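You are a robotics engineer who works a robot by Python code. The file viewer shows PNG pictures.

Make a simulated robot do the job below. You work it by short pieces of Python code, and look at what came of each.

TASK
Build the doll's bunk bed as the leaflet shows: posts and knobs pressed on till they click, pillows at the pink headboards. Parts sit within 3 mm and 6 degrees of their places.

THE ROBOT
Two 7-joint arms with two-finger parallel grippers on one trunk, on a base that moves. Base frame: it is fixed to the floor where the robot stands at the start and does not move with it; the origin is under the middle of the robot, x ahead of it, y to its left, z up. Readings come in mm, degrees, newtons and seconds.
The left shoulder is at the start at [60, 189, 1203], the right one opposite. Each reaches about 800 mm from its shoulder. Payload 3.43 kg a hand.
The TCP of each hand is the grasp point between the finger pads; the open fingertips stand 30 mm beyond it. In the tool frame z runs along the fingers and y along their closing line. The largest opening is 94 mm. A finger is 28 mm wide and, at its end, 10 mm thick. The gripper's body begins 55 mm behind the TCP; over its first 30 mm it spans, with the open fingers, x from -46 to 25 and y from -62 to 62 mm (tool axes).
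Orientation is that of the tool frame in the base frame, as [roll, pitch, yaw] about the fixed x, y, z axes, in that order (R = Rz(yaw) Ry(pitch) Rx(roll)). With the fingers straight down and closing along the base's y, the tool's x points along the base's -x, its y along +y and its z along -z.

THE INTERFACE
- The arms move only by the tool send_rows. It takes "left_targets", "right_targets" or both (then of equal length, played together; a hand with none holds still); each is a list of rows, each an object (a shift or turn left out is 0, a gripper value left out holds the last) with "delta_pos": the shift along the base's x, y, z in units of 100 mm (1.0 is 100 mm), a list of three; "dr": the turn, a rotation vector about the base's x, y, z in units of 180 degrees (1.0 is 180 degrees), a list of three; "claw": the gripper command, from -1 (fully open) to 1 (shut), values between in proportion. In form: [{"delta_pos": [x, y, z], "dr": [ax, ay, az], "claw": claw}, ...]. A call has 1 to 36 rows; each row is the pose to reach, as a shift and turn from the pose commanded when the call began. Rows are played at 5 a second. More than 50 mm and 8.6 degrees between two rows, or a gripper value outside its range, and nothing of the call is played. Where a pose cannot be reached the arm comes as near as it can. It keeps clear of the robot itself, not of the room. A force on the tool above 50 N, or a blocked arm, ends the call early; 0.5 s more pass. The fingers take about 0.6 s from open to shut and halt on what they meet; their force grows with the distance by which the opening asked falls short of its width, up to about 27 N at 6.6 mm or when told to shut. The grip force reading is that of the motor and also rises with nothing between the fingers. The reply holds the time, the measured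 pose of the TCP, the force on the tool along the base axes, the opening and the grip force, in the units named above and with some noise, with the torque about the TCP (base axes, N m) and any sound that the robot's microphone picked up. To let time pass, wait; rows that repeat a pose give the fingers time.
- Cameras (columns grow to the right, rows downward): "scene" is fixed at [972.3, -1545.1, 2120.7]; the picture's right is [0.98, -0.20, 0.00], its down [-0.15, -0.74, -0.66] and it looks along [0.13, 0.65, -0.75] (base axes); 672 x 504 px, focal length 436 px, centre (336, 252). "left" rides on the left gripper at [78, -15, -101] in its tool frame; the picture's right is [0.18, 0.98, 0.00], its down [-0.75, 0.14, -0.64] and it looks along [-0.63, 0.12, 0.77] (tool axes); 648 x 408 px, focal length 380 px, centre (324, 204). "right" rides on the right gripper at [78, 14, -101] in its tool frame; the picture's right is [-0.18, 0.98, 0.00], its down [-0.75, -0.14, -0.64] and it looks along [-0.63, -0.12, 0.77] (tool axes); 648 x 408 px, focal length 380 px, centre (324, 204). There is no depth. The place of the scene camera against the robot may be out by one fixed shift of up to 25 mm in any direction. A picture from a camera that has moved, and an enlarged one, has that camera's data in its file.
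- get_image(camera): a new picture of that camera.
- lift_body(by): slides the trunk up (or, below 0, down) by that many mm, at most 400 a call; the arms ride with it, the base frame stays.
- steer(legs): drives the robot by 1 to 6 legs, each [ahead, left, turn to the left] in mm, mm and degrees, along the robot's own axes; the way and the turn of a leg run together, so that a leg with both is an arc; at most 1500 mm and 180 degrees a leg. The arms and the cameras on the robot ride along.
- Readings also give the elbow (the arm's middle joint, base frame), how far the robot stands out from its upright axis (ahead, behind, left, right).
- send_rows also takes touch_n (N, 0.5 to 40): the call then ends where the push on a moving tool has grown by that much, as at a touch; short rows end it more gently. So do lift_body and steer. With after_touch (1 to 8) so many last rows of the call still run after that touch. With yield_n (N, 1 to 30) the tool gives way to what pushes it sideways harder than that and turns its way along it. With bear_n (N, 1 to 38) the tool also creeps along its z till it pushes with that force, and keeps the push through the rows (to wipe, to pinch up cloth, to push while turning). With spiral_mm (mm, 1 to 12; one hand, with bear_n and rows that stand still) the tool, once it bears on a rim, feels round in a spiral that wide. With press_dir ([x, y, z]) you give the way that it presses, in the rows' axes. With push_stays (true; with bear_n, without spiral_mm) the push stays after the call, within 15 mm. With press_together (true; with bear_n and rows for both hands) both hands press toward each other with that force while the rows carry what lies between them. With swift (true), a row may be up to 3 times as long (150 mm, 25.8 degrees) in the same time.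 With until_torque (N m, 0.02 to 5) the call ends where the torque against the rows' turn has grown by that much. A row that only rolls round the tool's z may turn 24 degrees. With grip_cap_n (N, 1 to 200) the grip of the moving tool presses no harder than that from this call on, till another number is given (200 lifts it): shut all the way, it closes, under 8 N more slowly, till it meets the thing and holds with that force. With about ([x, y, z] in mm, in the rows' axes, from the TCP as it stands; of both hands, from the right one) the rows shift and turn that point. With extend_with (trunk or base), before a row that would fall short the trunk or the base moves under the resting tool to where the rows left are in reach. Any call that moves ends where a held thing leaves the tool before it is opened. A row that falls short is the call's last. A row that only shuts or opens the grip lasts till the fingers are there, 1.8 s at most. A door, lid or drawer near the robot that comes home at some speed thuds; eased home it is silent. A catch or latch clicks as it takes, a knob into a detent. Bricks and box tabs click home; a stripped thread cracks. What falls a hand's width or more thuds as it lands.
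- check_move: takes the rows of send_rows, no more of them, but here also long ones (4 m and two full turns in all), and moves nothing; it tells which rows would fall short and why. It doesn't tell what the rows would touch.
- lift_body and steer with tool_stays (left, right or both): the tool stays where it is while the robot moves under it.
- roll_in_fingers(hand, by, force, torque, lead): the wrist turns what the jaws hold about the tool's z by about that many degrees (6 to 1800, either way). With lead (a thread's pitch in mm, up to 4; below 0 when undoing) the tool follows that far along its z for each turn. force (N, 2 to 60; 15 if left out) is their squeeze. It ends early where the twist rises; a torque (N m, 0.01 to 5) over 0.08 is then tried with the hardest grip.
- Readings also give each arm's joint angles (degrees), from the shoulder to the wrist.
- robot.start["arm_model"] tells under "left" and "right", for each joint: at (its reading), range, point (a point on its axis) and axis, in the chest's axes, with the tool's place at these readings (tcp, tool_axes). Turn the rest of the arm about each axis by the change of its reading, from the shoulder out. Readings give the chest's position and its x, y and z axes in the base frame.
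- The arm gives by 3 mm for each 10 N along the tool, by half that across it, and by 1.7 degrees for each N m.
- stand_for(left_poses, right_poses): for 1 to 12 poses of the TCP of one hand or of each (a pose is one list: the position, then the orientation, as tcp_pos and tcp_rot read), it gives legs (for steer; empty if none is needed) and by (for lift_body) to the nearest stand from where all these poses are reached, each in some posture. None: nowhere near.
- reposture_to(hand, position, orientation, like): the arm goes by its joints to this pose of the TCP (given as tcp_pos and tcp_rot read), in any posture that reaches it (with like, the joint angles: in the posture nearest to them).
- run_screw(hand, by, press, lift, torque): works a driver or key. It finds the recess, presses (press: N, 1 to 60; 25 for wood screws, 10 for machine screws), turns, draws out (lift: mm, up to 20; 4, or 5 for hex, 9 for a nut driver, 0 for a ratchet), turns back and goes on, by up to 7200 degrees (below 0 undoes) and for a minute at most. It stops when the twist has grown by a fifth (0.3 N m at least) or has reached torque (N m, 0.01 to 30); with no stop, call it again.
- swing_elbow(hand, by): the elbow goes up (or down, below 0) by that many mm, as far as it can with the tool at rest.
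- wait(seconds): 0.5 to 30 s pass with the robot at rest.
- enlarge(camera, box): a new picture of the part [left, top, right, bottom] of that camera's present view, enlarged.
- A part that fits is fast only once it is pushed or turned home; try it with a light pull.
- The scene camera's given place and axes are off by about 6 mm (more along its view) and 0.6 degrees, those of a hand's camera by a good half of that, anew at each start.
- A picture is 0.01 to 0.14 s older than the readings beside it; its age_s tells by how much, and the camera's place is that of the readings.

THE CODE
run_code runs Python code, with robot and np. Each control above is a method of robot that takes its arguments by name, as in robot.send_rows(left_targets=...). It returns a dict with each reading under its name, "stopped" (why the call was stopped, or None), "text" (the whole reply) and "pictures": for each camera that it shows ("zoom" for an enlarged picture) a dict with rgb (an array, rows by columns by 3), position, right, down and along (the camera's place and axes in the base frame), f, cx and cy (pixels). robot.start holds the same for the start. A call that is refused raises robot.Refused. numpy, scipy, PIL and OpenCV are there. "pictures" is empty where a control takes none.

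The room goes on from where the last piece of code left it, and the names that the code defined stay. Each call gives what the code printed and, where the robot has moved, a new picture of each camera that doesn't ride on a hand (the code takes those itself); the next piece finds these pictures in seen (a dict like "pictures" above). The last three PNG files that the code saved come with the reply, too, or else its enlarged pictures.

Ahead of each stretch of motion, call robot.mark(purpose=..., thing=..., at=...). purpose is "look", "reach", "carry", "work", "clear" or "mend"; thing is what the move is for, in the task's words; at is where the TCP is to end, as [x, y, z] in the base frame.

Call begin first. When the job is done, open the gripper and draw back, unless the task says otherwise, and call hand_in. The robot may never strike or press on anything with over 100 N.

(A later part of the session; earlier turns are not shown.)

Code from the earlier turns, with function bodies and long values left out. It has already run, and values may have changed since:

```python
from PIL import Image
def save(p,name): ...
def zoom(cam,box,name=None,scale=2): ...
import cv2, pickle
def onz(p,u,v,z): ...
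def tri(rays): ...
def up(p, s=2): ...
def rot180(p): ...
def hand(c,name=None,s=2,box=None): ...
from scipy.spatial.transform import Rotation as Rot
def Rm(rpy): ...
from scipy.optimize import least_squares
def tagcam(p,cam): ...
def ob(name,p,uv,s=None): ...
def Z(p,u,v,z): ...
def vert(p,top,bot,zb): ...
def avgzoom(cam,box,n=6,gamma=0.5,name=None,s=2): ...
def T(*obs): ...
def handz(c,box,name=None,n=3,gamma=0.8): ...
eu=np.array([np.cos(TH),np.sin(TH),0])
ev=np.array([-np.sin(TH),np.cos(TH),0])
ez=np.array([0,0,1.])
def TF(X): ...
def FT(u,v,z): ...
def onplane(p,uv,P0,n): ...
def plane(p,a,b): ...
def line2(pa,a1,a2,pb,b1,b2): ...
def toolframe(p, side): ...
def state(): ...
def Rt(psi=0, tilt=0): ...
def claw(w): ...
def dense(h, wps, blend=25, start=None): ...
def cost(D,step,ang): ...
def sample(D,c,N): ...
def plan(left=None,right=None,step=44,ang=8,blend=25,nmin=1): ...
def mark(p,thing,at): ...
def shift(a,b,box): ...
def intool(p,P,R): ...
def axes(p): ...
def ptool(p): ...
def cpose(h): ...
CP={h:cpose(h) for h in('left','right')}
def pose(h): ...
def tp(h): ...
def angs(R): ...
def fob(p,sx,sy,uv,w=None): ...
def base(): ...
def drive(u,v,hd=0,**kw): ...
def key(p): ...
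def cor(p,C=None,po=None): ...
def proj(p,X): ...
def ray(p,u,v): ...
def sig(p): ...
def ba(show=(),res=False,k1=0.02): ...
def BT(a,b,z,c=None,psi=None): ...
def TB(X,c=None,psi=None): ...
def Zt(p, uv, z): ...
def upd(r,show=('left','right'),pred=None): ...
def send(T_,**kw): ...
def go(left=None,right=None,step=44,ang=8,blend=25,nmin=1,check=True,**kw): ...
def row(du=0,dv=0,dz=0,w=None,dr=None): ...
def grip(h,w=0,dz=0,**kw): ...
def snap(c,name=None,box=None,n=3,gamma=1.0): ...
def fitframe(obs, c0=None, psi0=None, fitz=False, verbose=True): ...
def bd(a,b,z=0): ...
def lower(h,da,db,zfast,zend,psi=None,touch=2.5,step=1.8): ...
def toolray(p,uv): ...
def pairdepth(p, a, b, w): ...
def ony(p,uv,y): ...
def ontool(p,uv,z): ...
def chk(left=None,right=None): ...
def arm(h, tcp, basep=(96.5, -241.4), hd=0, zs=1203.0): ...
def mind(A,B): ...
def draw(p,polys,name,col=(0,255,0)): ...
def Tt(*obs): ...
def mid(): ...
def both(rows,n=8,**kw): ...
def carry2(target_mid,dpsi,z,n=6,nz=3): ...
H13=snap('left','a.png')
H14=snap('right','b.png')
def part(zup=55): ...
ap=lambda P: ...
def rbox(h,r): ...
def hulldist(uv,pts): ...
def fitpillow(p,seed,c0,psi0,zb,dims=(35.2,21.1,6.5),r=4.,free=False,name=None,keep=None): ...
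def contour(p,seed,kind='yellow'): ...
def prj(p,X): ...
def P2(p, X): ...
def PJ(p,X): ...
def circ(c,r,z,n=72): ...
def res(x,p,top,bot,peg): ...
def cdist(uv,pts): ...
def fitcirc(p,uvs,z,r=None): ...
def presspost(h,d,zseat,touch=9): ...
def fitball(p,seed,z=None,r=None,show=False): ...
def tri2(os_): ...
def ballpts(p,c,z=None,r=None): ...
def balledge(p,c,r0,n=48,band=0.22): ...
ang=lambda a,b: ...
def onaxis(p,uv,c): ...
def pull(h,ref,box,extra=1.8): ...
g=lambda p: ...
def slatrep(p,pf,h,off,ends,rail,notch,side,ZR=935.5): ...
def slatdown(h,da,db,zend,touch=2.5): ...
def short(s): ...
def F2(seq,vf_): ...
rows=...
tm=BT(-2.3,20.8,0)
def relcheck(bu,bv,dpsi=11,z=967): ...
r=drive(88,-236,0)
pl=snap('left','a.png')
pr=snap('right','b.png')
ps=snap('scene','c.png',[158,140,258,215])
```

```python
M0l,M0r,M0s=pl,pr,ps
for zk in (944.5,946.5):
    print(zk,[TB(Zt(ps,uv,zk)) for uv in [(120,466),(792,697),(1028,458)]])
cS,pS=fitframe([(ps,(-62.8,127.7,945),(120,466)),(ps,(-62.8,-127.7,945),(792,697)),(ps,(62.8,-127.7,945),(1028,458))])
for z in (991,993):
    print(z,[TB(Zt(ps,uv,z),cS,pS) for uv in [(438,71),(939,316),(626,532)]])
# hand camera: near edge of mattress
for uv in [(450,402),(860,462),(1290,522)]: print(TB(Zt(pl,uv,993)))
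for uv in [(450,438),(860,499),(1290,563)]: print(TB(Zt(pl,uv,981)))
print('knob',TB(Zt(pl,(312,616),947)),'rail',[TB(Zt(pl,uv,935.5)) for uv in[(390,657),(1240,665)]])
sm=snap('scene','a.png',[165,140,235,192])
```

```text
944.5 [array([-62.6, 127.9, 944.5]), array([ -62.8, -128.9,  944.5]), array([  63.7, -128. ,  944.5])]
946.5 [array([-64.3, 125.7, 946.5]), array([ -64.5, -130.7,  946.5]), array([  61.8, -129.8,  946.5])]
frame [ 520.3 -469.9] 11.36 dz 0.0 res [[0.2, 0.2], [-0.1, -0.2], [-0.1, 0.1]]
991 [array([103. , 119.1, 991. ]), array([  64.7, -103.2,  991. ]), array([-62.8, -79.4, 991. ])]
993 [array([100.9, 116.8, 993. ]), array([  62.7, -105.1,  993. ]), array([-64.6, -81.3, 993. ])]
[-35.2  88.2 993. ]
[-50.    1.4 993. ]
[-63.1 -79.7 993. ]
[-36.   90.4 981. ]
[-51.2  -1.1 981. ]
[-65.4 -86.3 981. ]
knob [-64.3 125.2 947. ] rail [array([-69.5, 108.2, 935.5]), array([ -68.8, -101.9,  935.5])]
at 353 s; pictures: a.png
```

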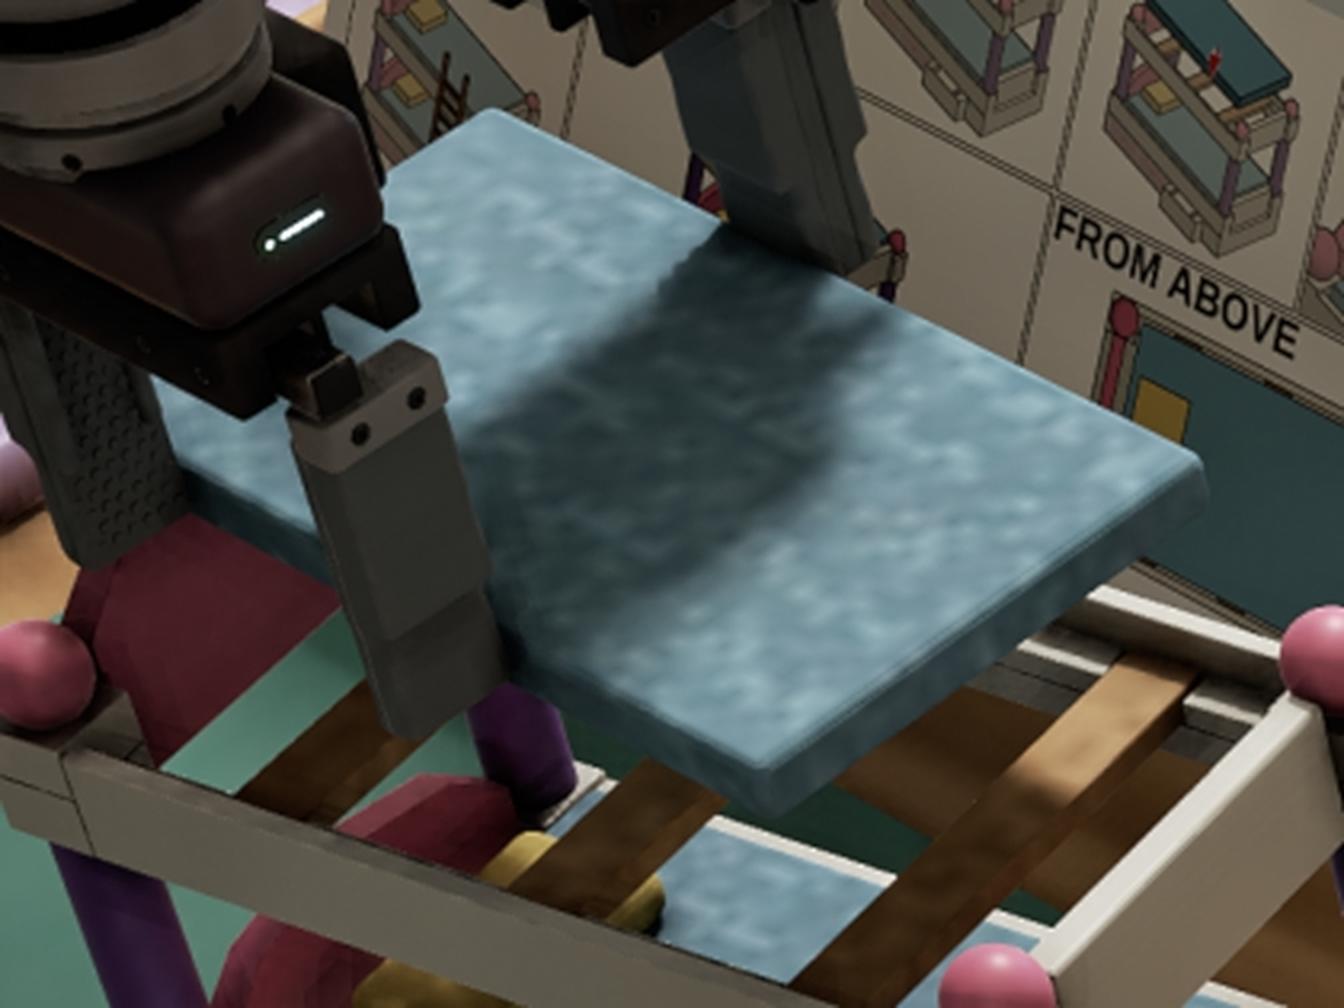

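```python
tm=BT(-3,18,0)
mark('carry','upper mattress',(440,-466,995))
r=both(carry2(tm,9.7,995,n=5,nz=3))
pl=snap('left','a.png');pr=snap('right','b.png');ps=snap('scene','c.png',[158,140,258,215])
print(TB(tp('left')),TB(tp('right')))
```

```text
t=354.5 stopped= 
left: T[ 437.6 -468.3  995.4] (meas[0. 0. 0.]) ang[-0.06, 0.24, 11.07] w90.4 g1.4 F[-6.9 -3.   0.5] M[-0.04, 0.18, -0.12]
right: T[ 588.6 -435.8  996.1] (meas[0. 0. 0.]) ang[0.54, 0.09, -78.77] w0.0 g21.1 F[7.3 3.7 0.6] M[0.08, -0.18, -0.03]
[-81.   16.8 995.4] [ 73.4  19.2 996.1]
at 355 s; pictures: scene, a.png, b.png, c.png
```

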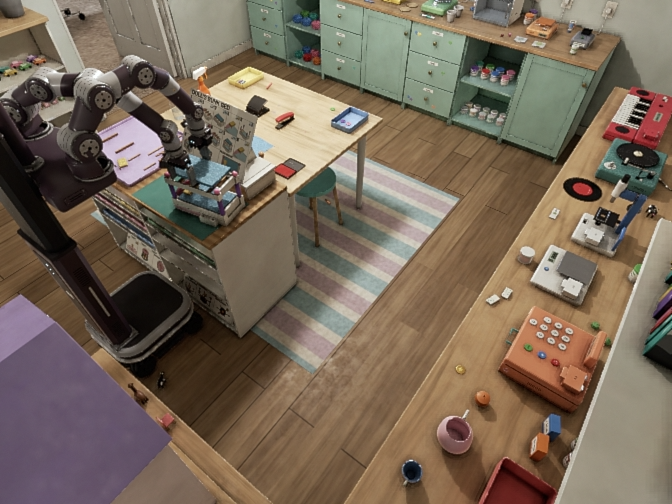

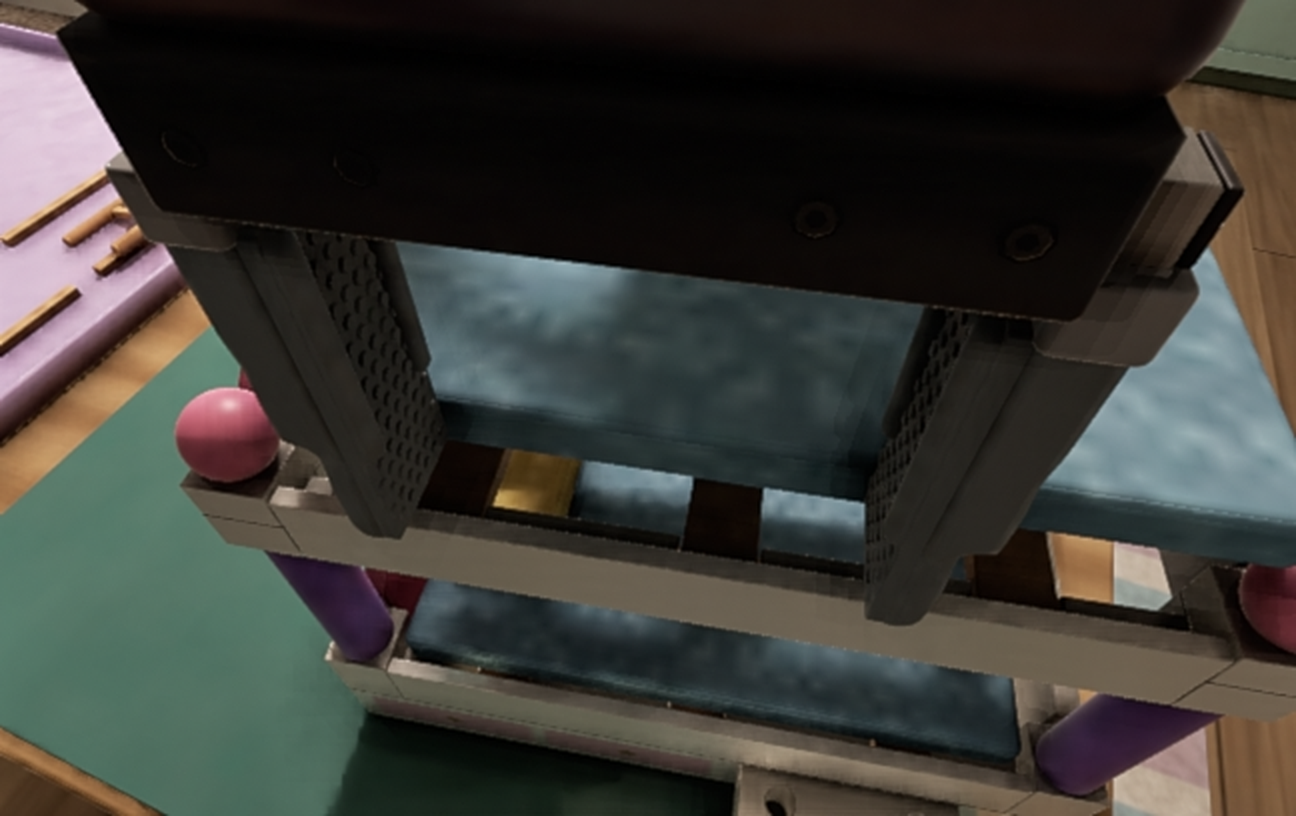

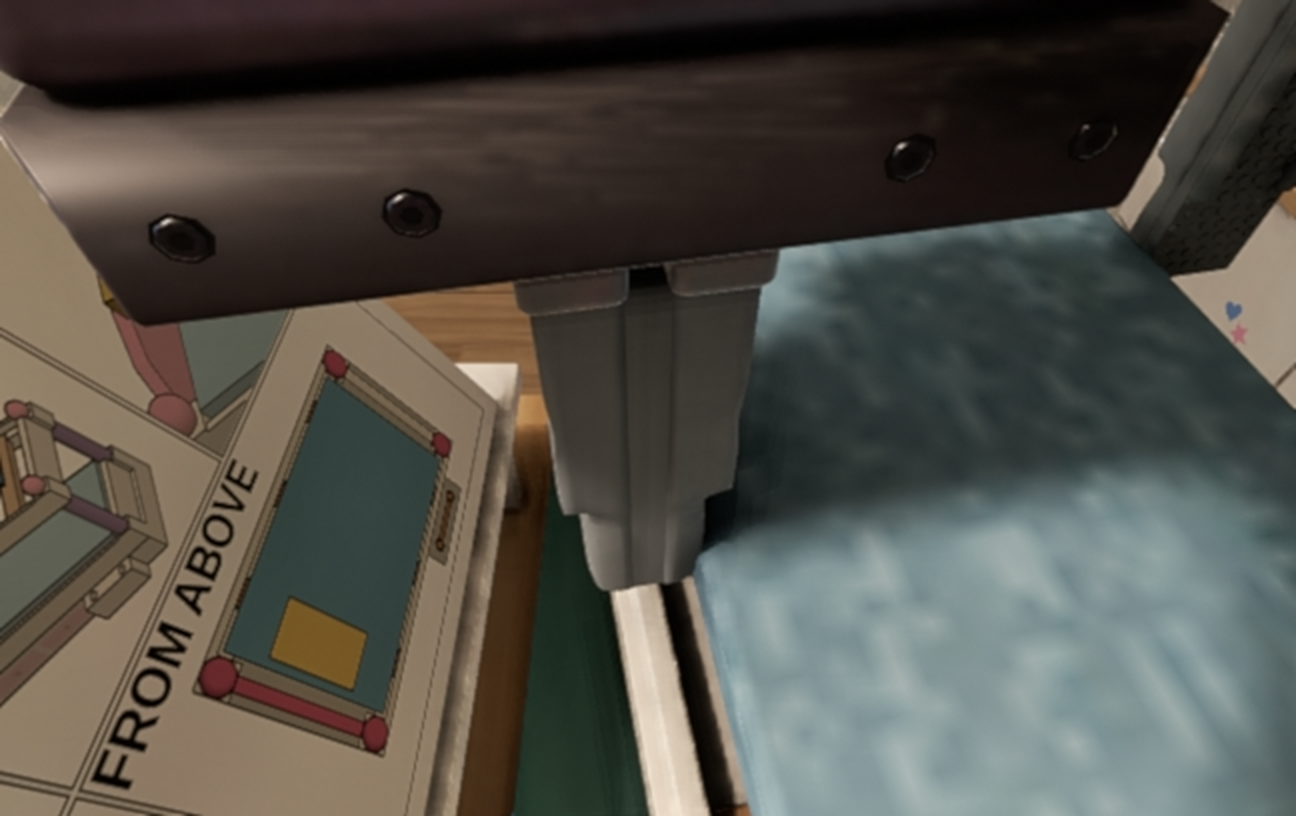

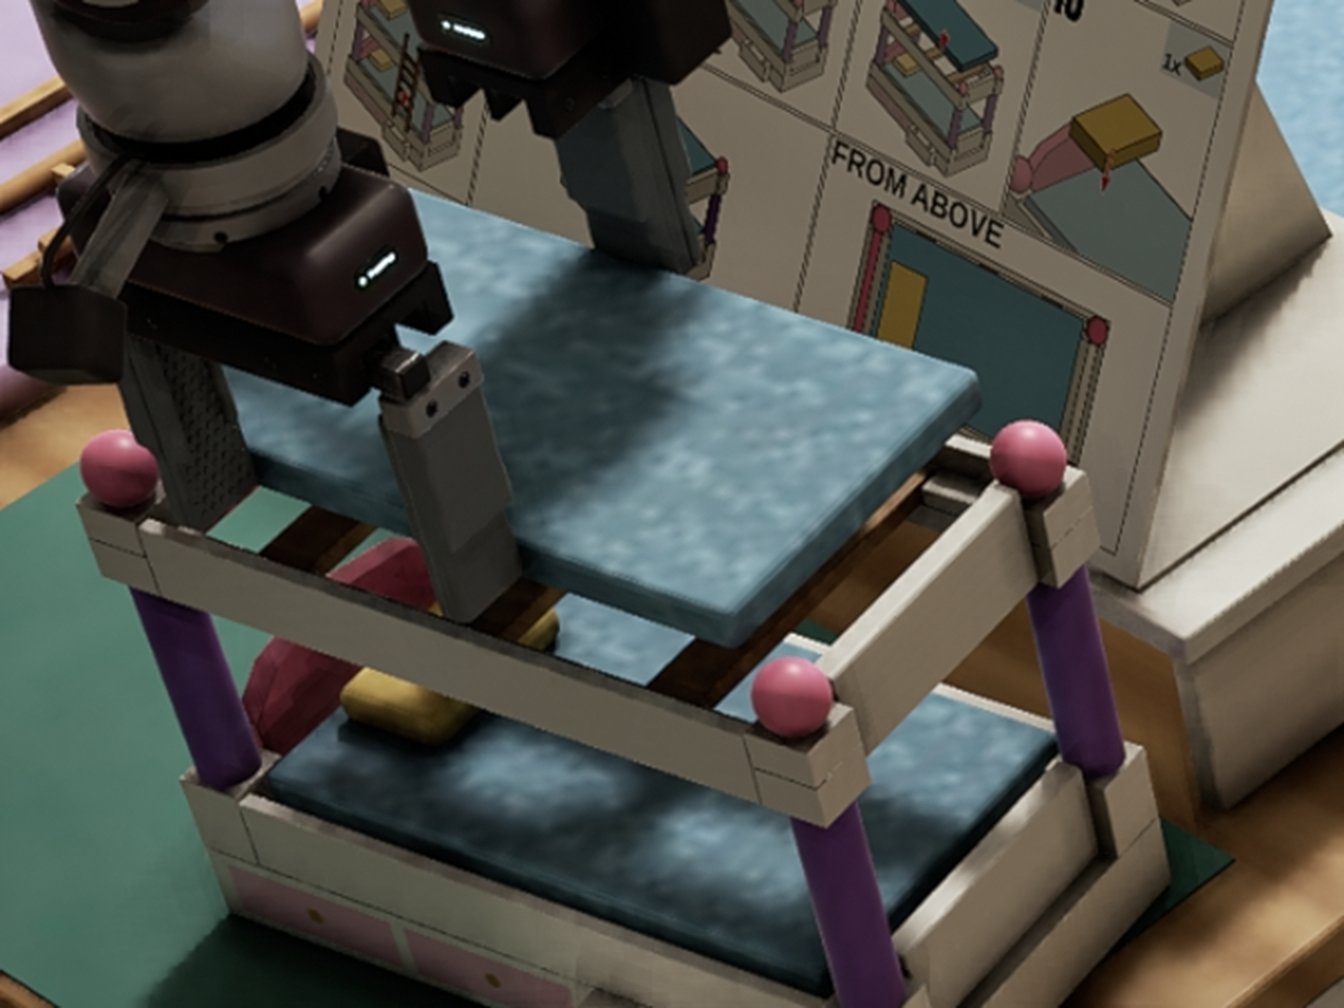

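```python
M1l,M1r,M1s=pl,pr,ps
for z in (971,972.5):
    print(z,[TB(Zt(ps,uv,z),cS,pS) for uv in [(410,188),(974,371),(736,612)]],[TB(Zt(ps,uv,z-12),cS,pS) for uv in [(530,578),(734,647),(981,405)]])
print('L knobs',TB(Zt(pl,(227,434),946.5)),'rail in',[TB(Zt(pl,uv,935.5)) for uv in[(420,509),(850,577),(1190,632)]])
print('L matt bottom',[TB(Zt(pl,uv,961)) for uv in [(450,438),(860,499),(1290,563)]],'foot edge',[TB(Zt(pl,uv,973)) for uv in [(1207,250),(1294,446)]])
print('R rail',[TB(Zt(pr,uv,935.5)) for uv in[(660,588),(708,812),(610,592),(651,812)]],'matt',[TB(Zt(pr,uv,972)) for uv in [(695,575),(750,812),(1130,232),(1290,405)]])
im=np.hstack([cv2.resize(H13['rgb'],(972,612)),cv2.resize(H14['rgb'],(972,612))]);Image.fromarray(im).save('a.png')
zl=snap('left','b.png',[470,100,648,400]);
```

```text
971 [array([ 68. , 109.3, 971. ]), array([  66.6, -110.6,  971. ]), array([ -61.2, -112.9,  971. ])] [array([-64.2, -35.7, 959. ]), array([ -64.1, -111.2,  959. ]), array([  65.2, -111.5,  959. ])]
972.5 [array([ 66.5, 107.7, 972.5]), array([  65. , -112. ,  972.5]), array([ -62.5, -114.3,  972.5])] [array([-65.5, -37.1, 960.5]), array([ -65.4, -112.6,  960.5]), array([  63.7, -112.9,  960.5])]
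L knobs [-64.  126.4 946.5] rail in [array([-70.2,  75. , 935.5]), array([-69.8, -32. , 935.5]), array([ -69.8, -107.7,  935.5])]
L matt bottom [array([-65.2,  63.7, 961. ]), array([-65. , -28.9, 961. ]), array([ -64.9, -114.9,  961. ])] foot edge [array([  22.1, -116.2,  973. ]), array([ -43.8, -115.4,  973. ])]
R rail [array([ 68.8,  19.1, 935.5]), array([ 68.8,  66.7, 935.5]), array([ 80.3,  17.9, 935.5]), array([ 79.6,  64.6, 935.5])] matt [array([ 65.7,  35.5, 972. ]), array([ 66.3,  74.9, 972. ]), array([-69. , -39.6, 972. ]), array([-67.7,  20.7, 972. ])]
at 355 s; pictures: a.png, b.png
```

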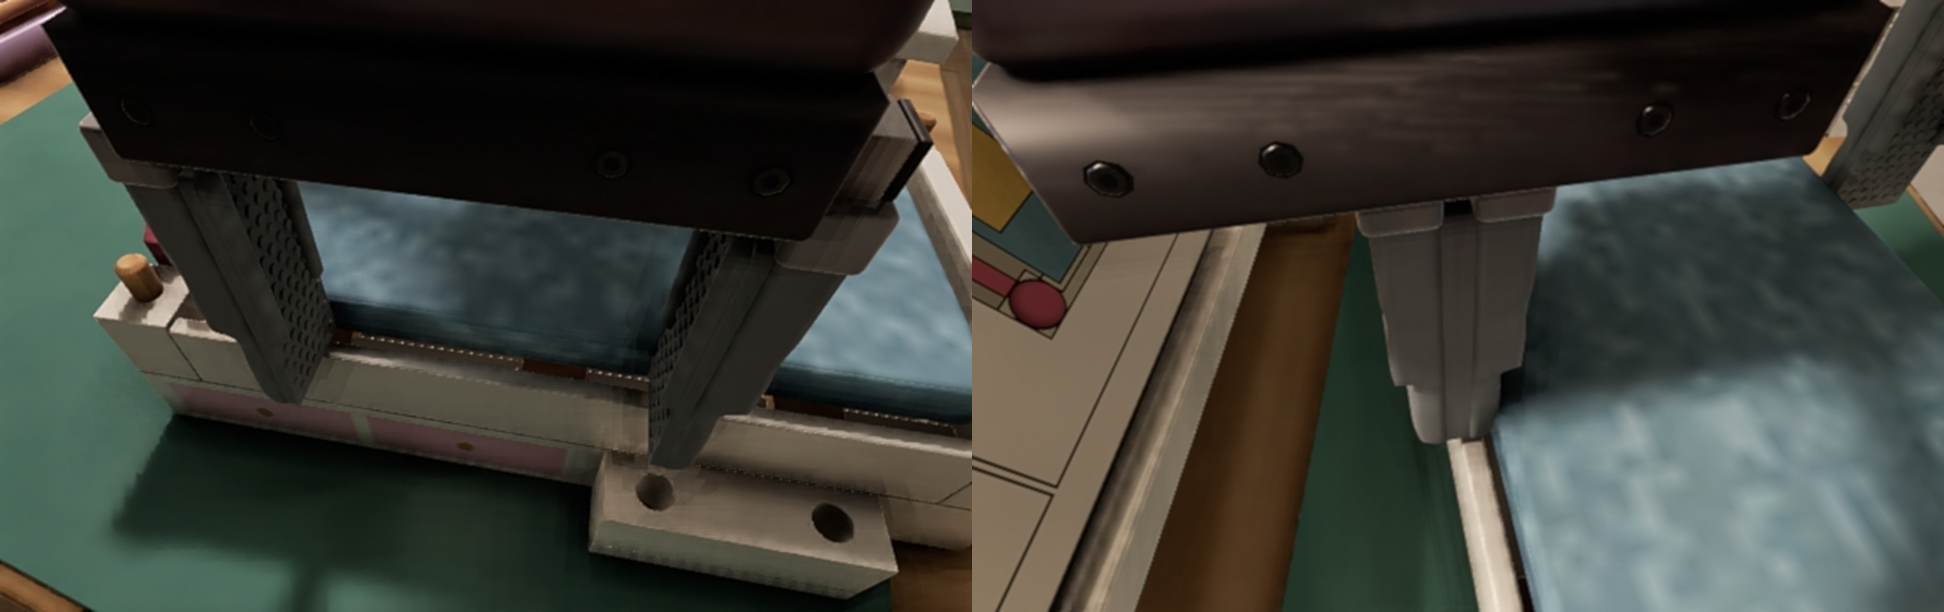

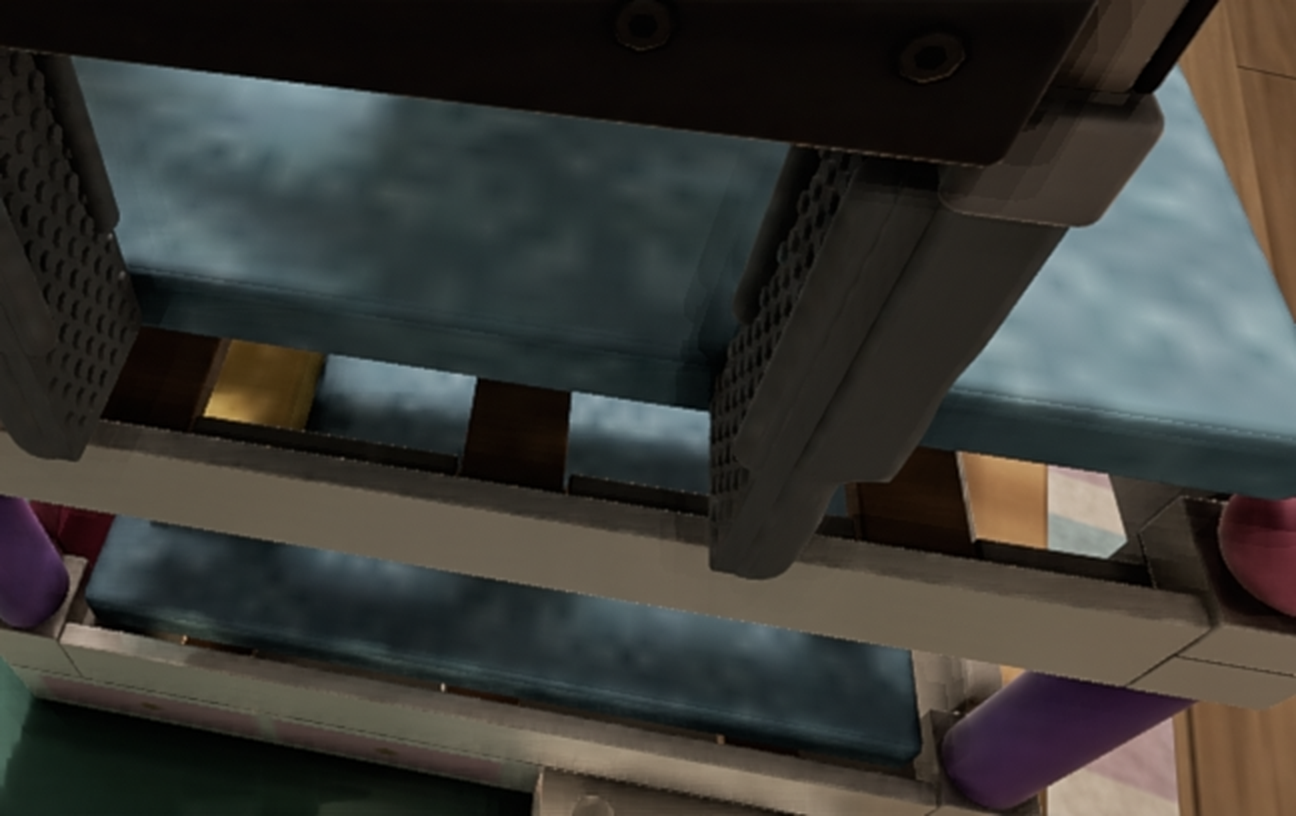

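```python
print('block NF',[TB(Zt(zl,uv,935.5)) for uv in [(1180,497),(1210,627),(1205,596)]])
print('foot edge',[TB(Zt(zl,uv,973)) for uv in [(1177,68),(1294,322)]])
print('block NH',[TB(Zt(pl,uv,935.5)) for uv in [(181,484),(271,499),(297,445)]])
# rounded box silhouettes in the scene picture taken before the turn
def fitm(p,pts,c0,psi0,zb,dims,free=(),r=3.):
    q=cor(p,None,{});pts=np.array(pts,float)
    def model(x):
        h=list(dims)
        for i,k in enumerate(free): h[k]=x[3+i]
        B=rbox(h,r);s=np.radians(x[2])
        X=np.stack([x[0]+B[:,0]*np.cos(s)-B[:,1]*np.sin(s),x[1]+B[:,0]*np.sin(s)+B[:,1]*np.cos(s),zb+h[2]+B[:,2]],1)
        return proj(q,X[:,:1]*eu+X[:,1:2]*ev+X[:,2:]*ez)
    s=least_squares(lambda x:hulldist(model(x),pts),[*c0,psi0]+[dims[k] for k in free],diff_step=1e-4)
    return TB([*s.x[:2],0],cS,pS)[:2],s.x[2]-pS,s.x[3:],np.round(s.fun,1)
P0_=[(395,180),(470,122),(520,120),(700,213),(950,329),(1180,447),(1208,490),(1150,549),(950,690),(800,800),(745,806),(560,690),(300,568),(200,521)]
for zb in(978,979.5):
    a=fitm(sm,P0_,BT(18,18,0)[:2],1.5,zb,(65.3,113.5,7),free=(0,1));print(zb,a)
    P1_=[(420,190),(580,243),(720,288),(960,364),(980,400),(940,448),(850,536),(760,628),(715,641),(530,578),(400,532),(270,488)]
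    print(fitm(M1s,P1_,BT(0,0,0)[:2],11,zb-20.5,(a[2][0],a[2][1],7)))
```

```text
block NF [array([ -51.1, -117.2,  935.5]), array([ -75.2, -115.2,  935.5]), array([ -69.8, -116. ,  935.5])]
foot edge [array([  22.1, -116.5,  973. ]), array([ -41.1, -116.4,  973. ])]
block NH [array([-74.1, 138.5, 935.5]), array([-74.2, 113.4, 935.5]), array([-57. , 115. , 935.5])]
978 (array([18.8, 18.1]), np.float64(-9.653417141598823), array([ 66. , 112.3]), array([ -4.3,   4.3,   3.3,  -1.6,   3.6,  -1.8,  -3.1,   1.1,  -0.4,
         1.9,   5.3, -11.7,   0.9,   5.6]))
(array([ 2.3, -0.1]), np.float64(-0.2606391740029892), array([], dtype=float64), array([ 2.5,  1.1,  1.3,  2.6, -3.8,  0.2,  0.3,  3.3,  1. ,  1.6,  0.3,
        0.9]))
979.5 (array([17.3, 16.5]), np.float64(-9.652822982714238), array([ 65.9, 112.1]), array([ -4.3,   4.3,   3.3,  -1.6,   3.6,  -1.9,  -3.1,   1.1,  -0.4,
         1.9,   5.3, -11.7,   0.9,   5.6]))
(array([ 0.8, -1.6]), np.float64(-0.2604281909109982), array([], dtype=float64), array([ 2.5,  1.1,  1.3,  2.6, -3.8,  0.2,  0.3,  3.3,  1. ,  1.6,  0.3,
        0.9]))
at 355 s; pictures: none, as the robot has not moved
```

```python
d=bd(-0.8,1.4);dz=967.3-tp('left')[2]
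mark('carry','upper mattress',(436.5,-467,967.3))
rows=[row(d[0]*s,d[1]*s,dz*x,dr=(0,0,0.15*s)) for s,x in[(.6,.1),(1,.3),(1,.52),(1,.7),(1,.84),(1,.94),(1,1)]]
r=both(rows)
pl=snap('left','a.png');pr=snap('right','b.png');ps=snap('scene','c.png',[158,140,258,215])
print(TB(tp('left')),TB(tp('right')))
```

```text
t=356.3 stopped= 
left: T[ 435.9 -466.3  966.8] (meas[0. 0. 0.]) ang[-0.13, 0.19, 11.18] w90.4 g1.7 F[-6.8 -2.1 -0.7] M[-0.06, 0.13, -0.12]
right: T[ 587.4 -435.1  967.7] (meas[0. 0. 0.]) ang[0.68, 0.05, -78.77] w0.0 g21.2 F[ 7.   2.6 -0.5] M[0.05, -0.18, 0.03]
[-82.2  19.2 966.8] [ 72.4  20.1 967.7]
at 356 s; pictures: scene, a.png, b.png, c.png
```

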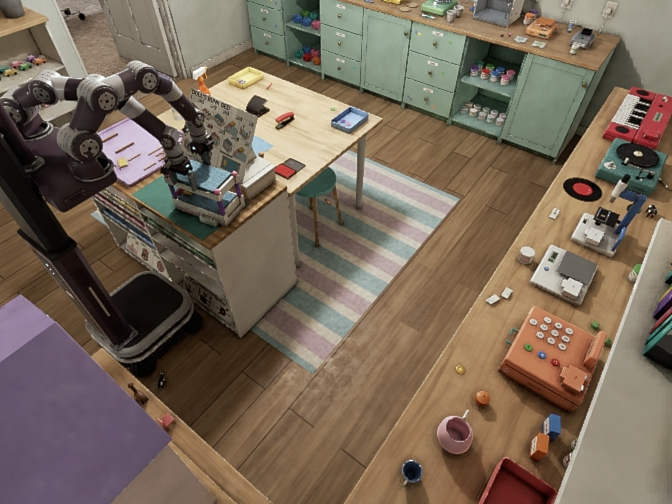

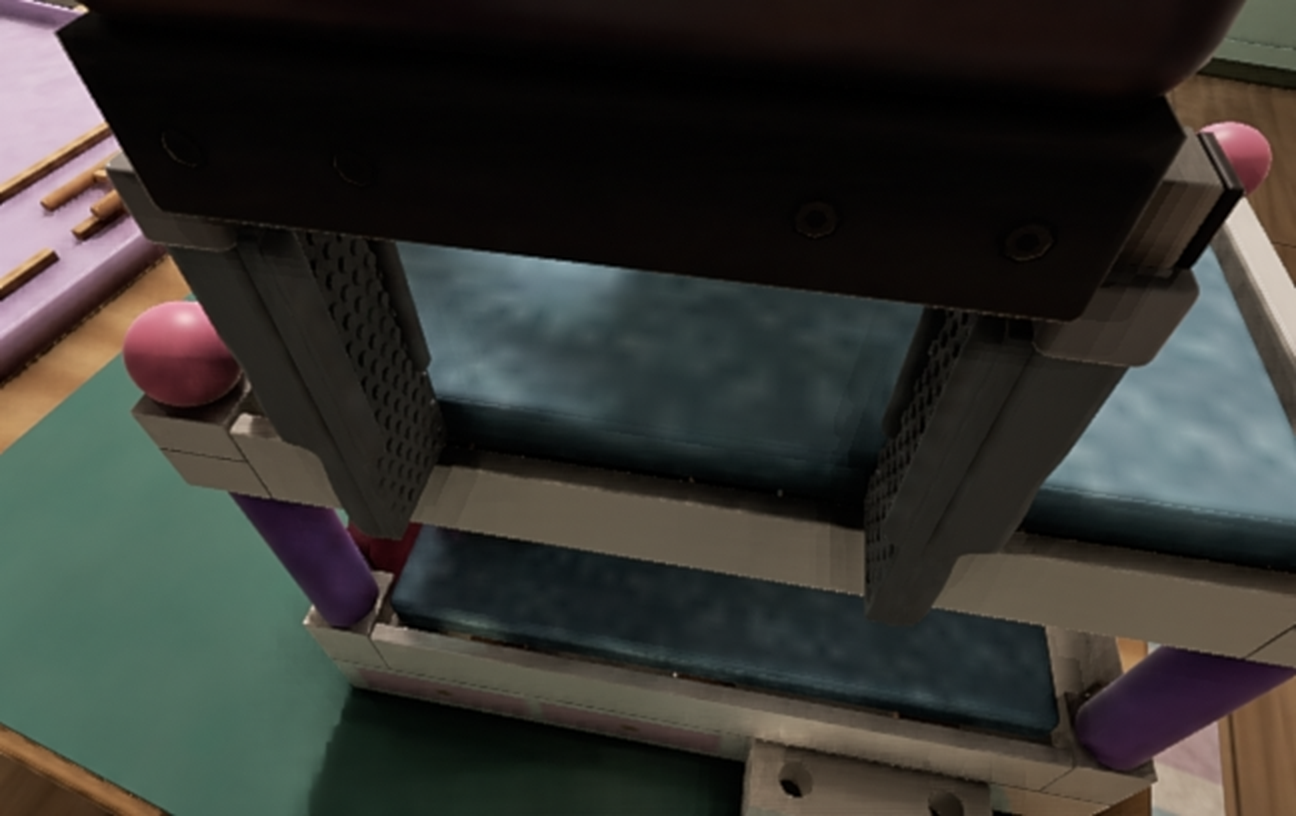

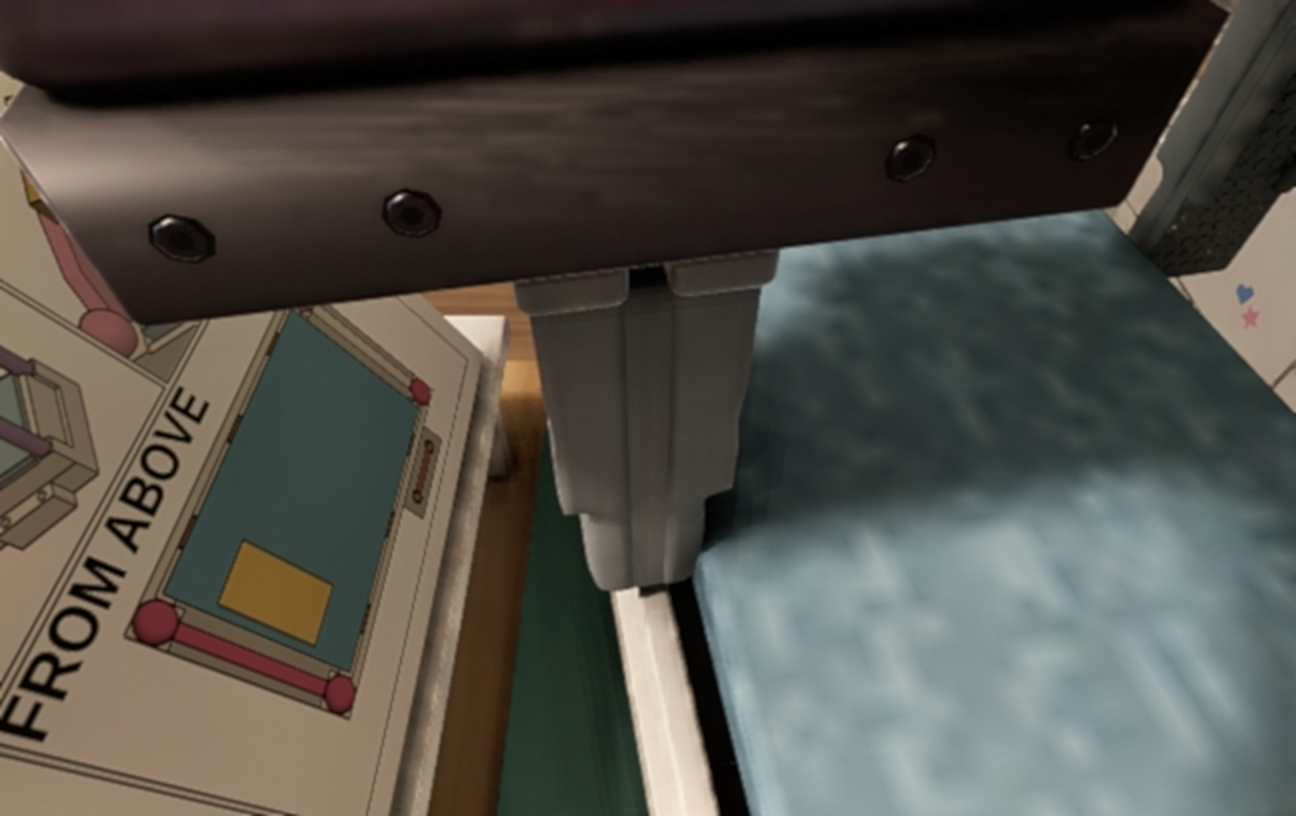

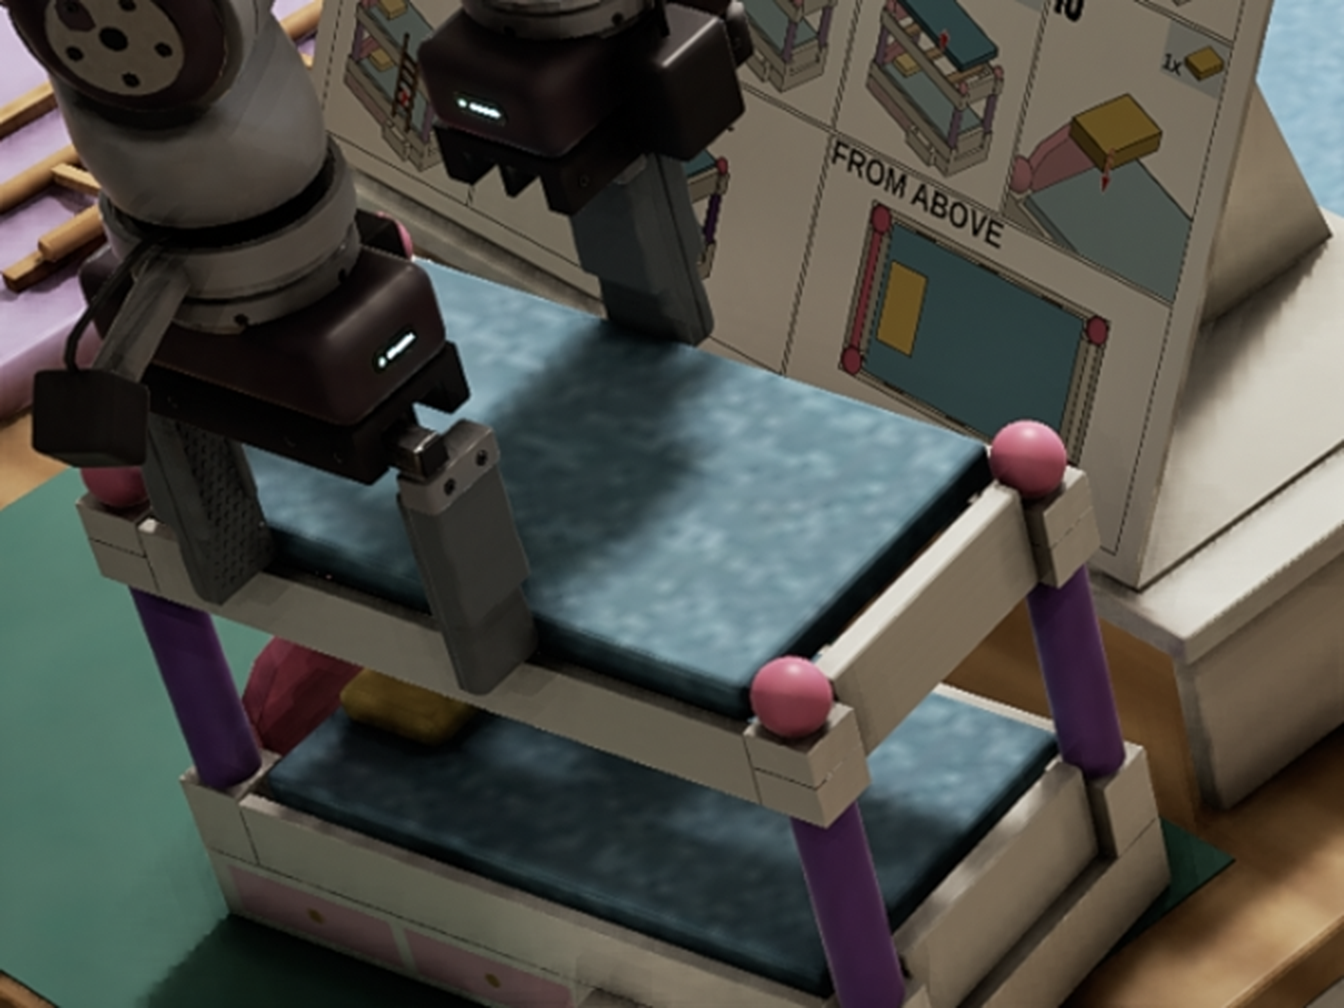

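```python
M2l,M2r,M2s=pl,pr,ps
dzz=966.8-995.4
print('L knob',TB(Zt(pl,(182,353),946.5)),'rail in',[TB(Zt(pl,uv,935.5)) for uv in[(480,449),(780,494),(1280,569)]],'blk',TB(Zt(pl,(230,430),935.5)))
print('L matt bottom',[TB(Zt(M1l,uv,961))+ (TB(tp('left'))-np.array([-81.,16.8,995.4])) for uv in [(450,438),(860,499),(1290,563)]],'foot edge',[TB(Zt(pl,uv,973+dzz)) for uv in [(1207,250),(1294,446)]])
print('R rail',[TB(Zt(pr,uv,935.5)) for uv in[(669,595),(719,812)]],'matt',[TB(Zt(pr,uv,972+dzz)) for uv in [(693,575),(750,812)]])
print(fitm(ps,[(440,262),(600,318),(720,352),(960,433),(280,557),(420,607),(560,658),(730,716)],BT(0,0,0)[:2],11,979-49,(66,112.3,7)))
zz=snap('scene','a.png',[205,165,245,200],gamma=.7)
```

```text
L knob [-64.3 127.3 946.5] rail in [array([-70.3,  57. , 935.5]), array([-70. ,  -9.2, 935.5]), array([ -69.6, -107.7,  935.5])] blk [-75.5 114.1 935.5]
L matt bottom [array([-66.4,  66. , 932.4]), array([-66.2, -26.5, 932.4]), array([ -66.1, -112.5,  932.4])] foot edge [array([  21.7, -113.9,  944.4]), array([ -44.4, -113.3,  944.4])]
R rail [array([ 69.3,  35.6, 935.5]), array([ 69. ,  73.4, 935.5])] matt [array([ 65.1,  36.3, 943.4]), array([ 65.4,  75.8, 943.4])]
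(array([0.6, 4.8]), np.float64(-0.590893876451009), array([], dtype=float64), array([ 2.2, -0.5,  5. ,  3.7,  1.8,  2.3,  3.7,  1.7]))
at 356 s; pictures: a.png
```

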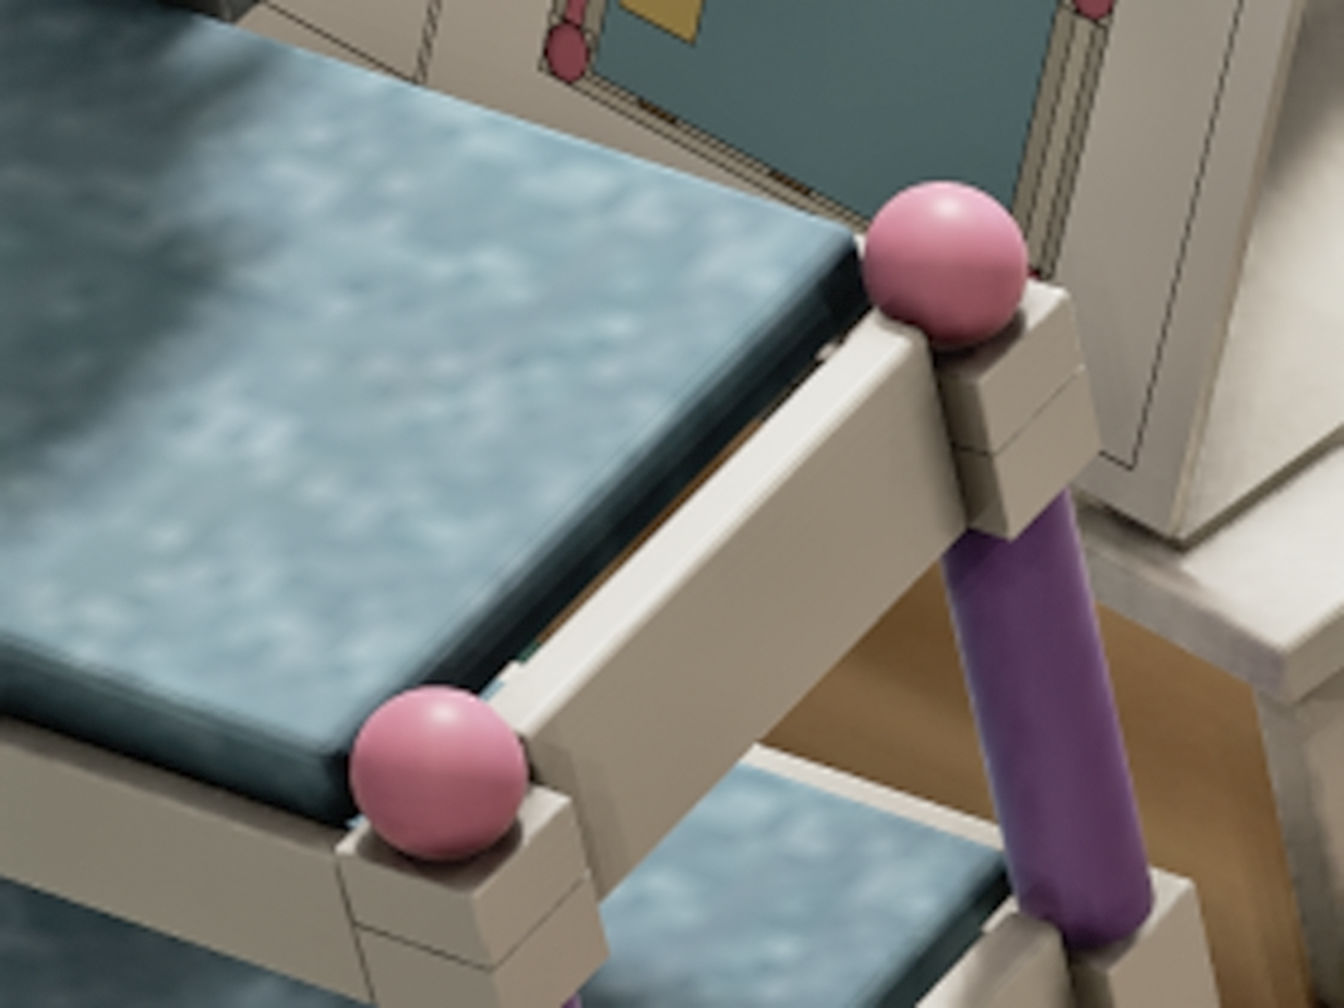

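```python
mark('clear','upper mattress',(425,-468,1022))
r=part()
pl=snap('left','a.png');pr=snap('right','b.png');ps=snap('scene','c.png',[158,140,258,215])
```

```text
t=358.6 stopped= 
left: T[ 428.6 -469.2 1022. ] (meas[ 0.3 -0.4  0.1]) ang[-0.19, -0.15, 11.48] w89.8 g0.0 F[-0.4 -0.  -0.6] M[0.01, 0.01, 0.03]
right: T[ 594.  -434.6 1021.8] (meas[-0.2 -0.6 -0.5]) ang[0.1, 0.09, -78.72] w0.0 g21.6 F[-0.6 -0.  -0.8] M[0.04, 0.02, -0.01]
at 359 s; pictures: scene, a.png, b.png, c.png
```

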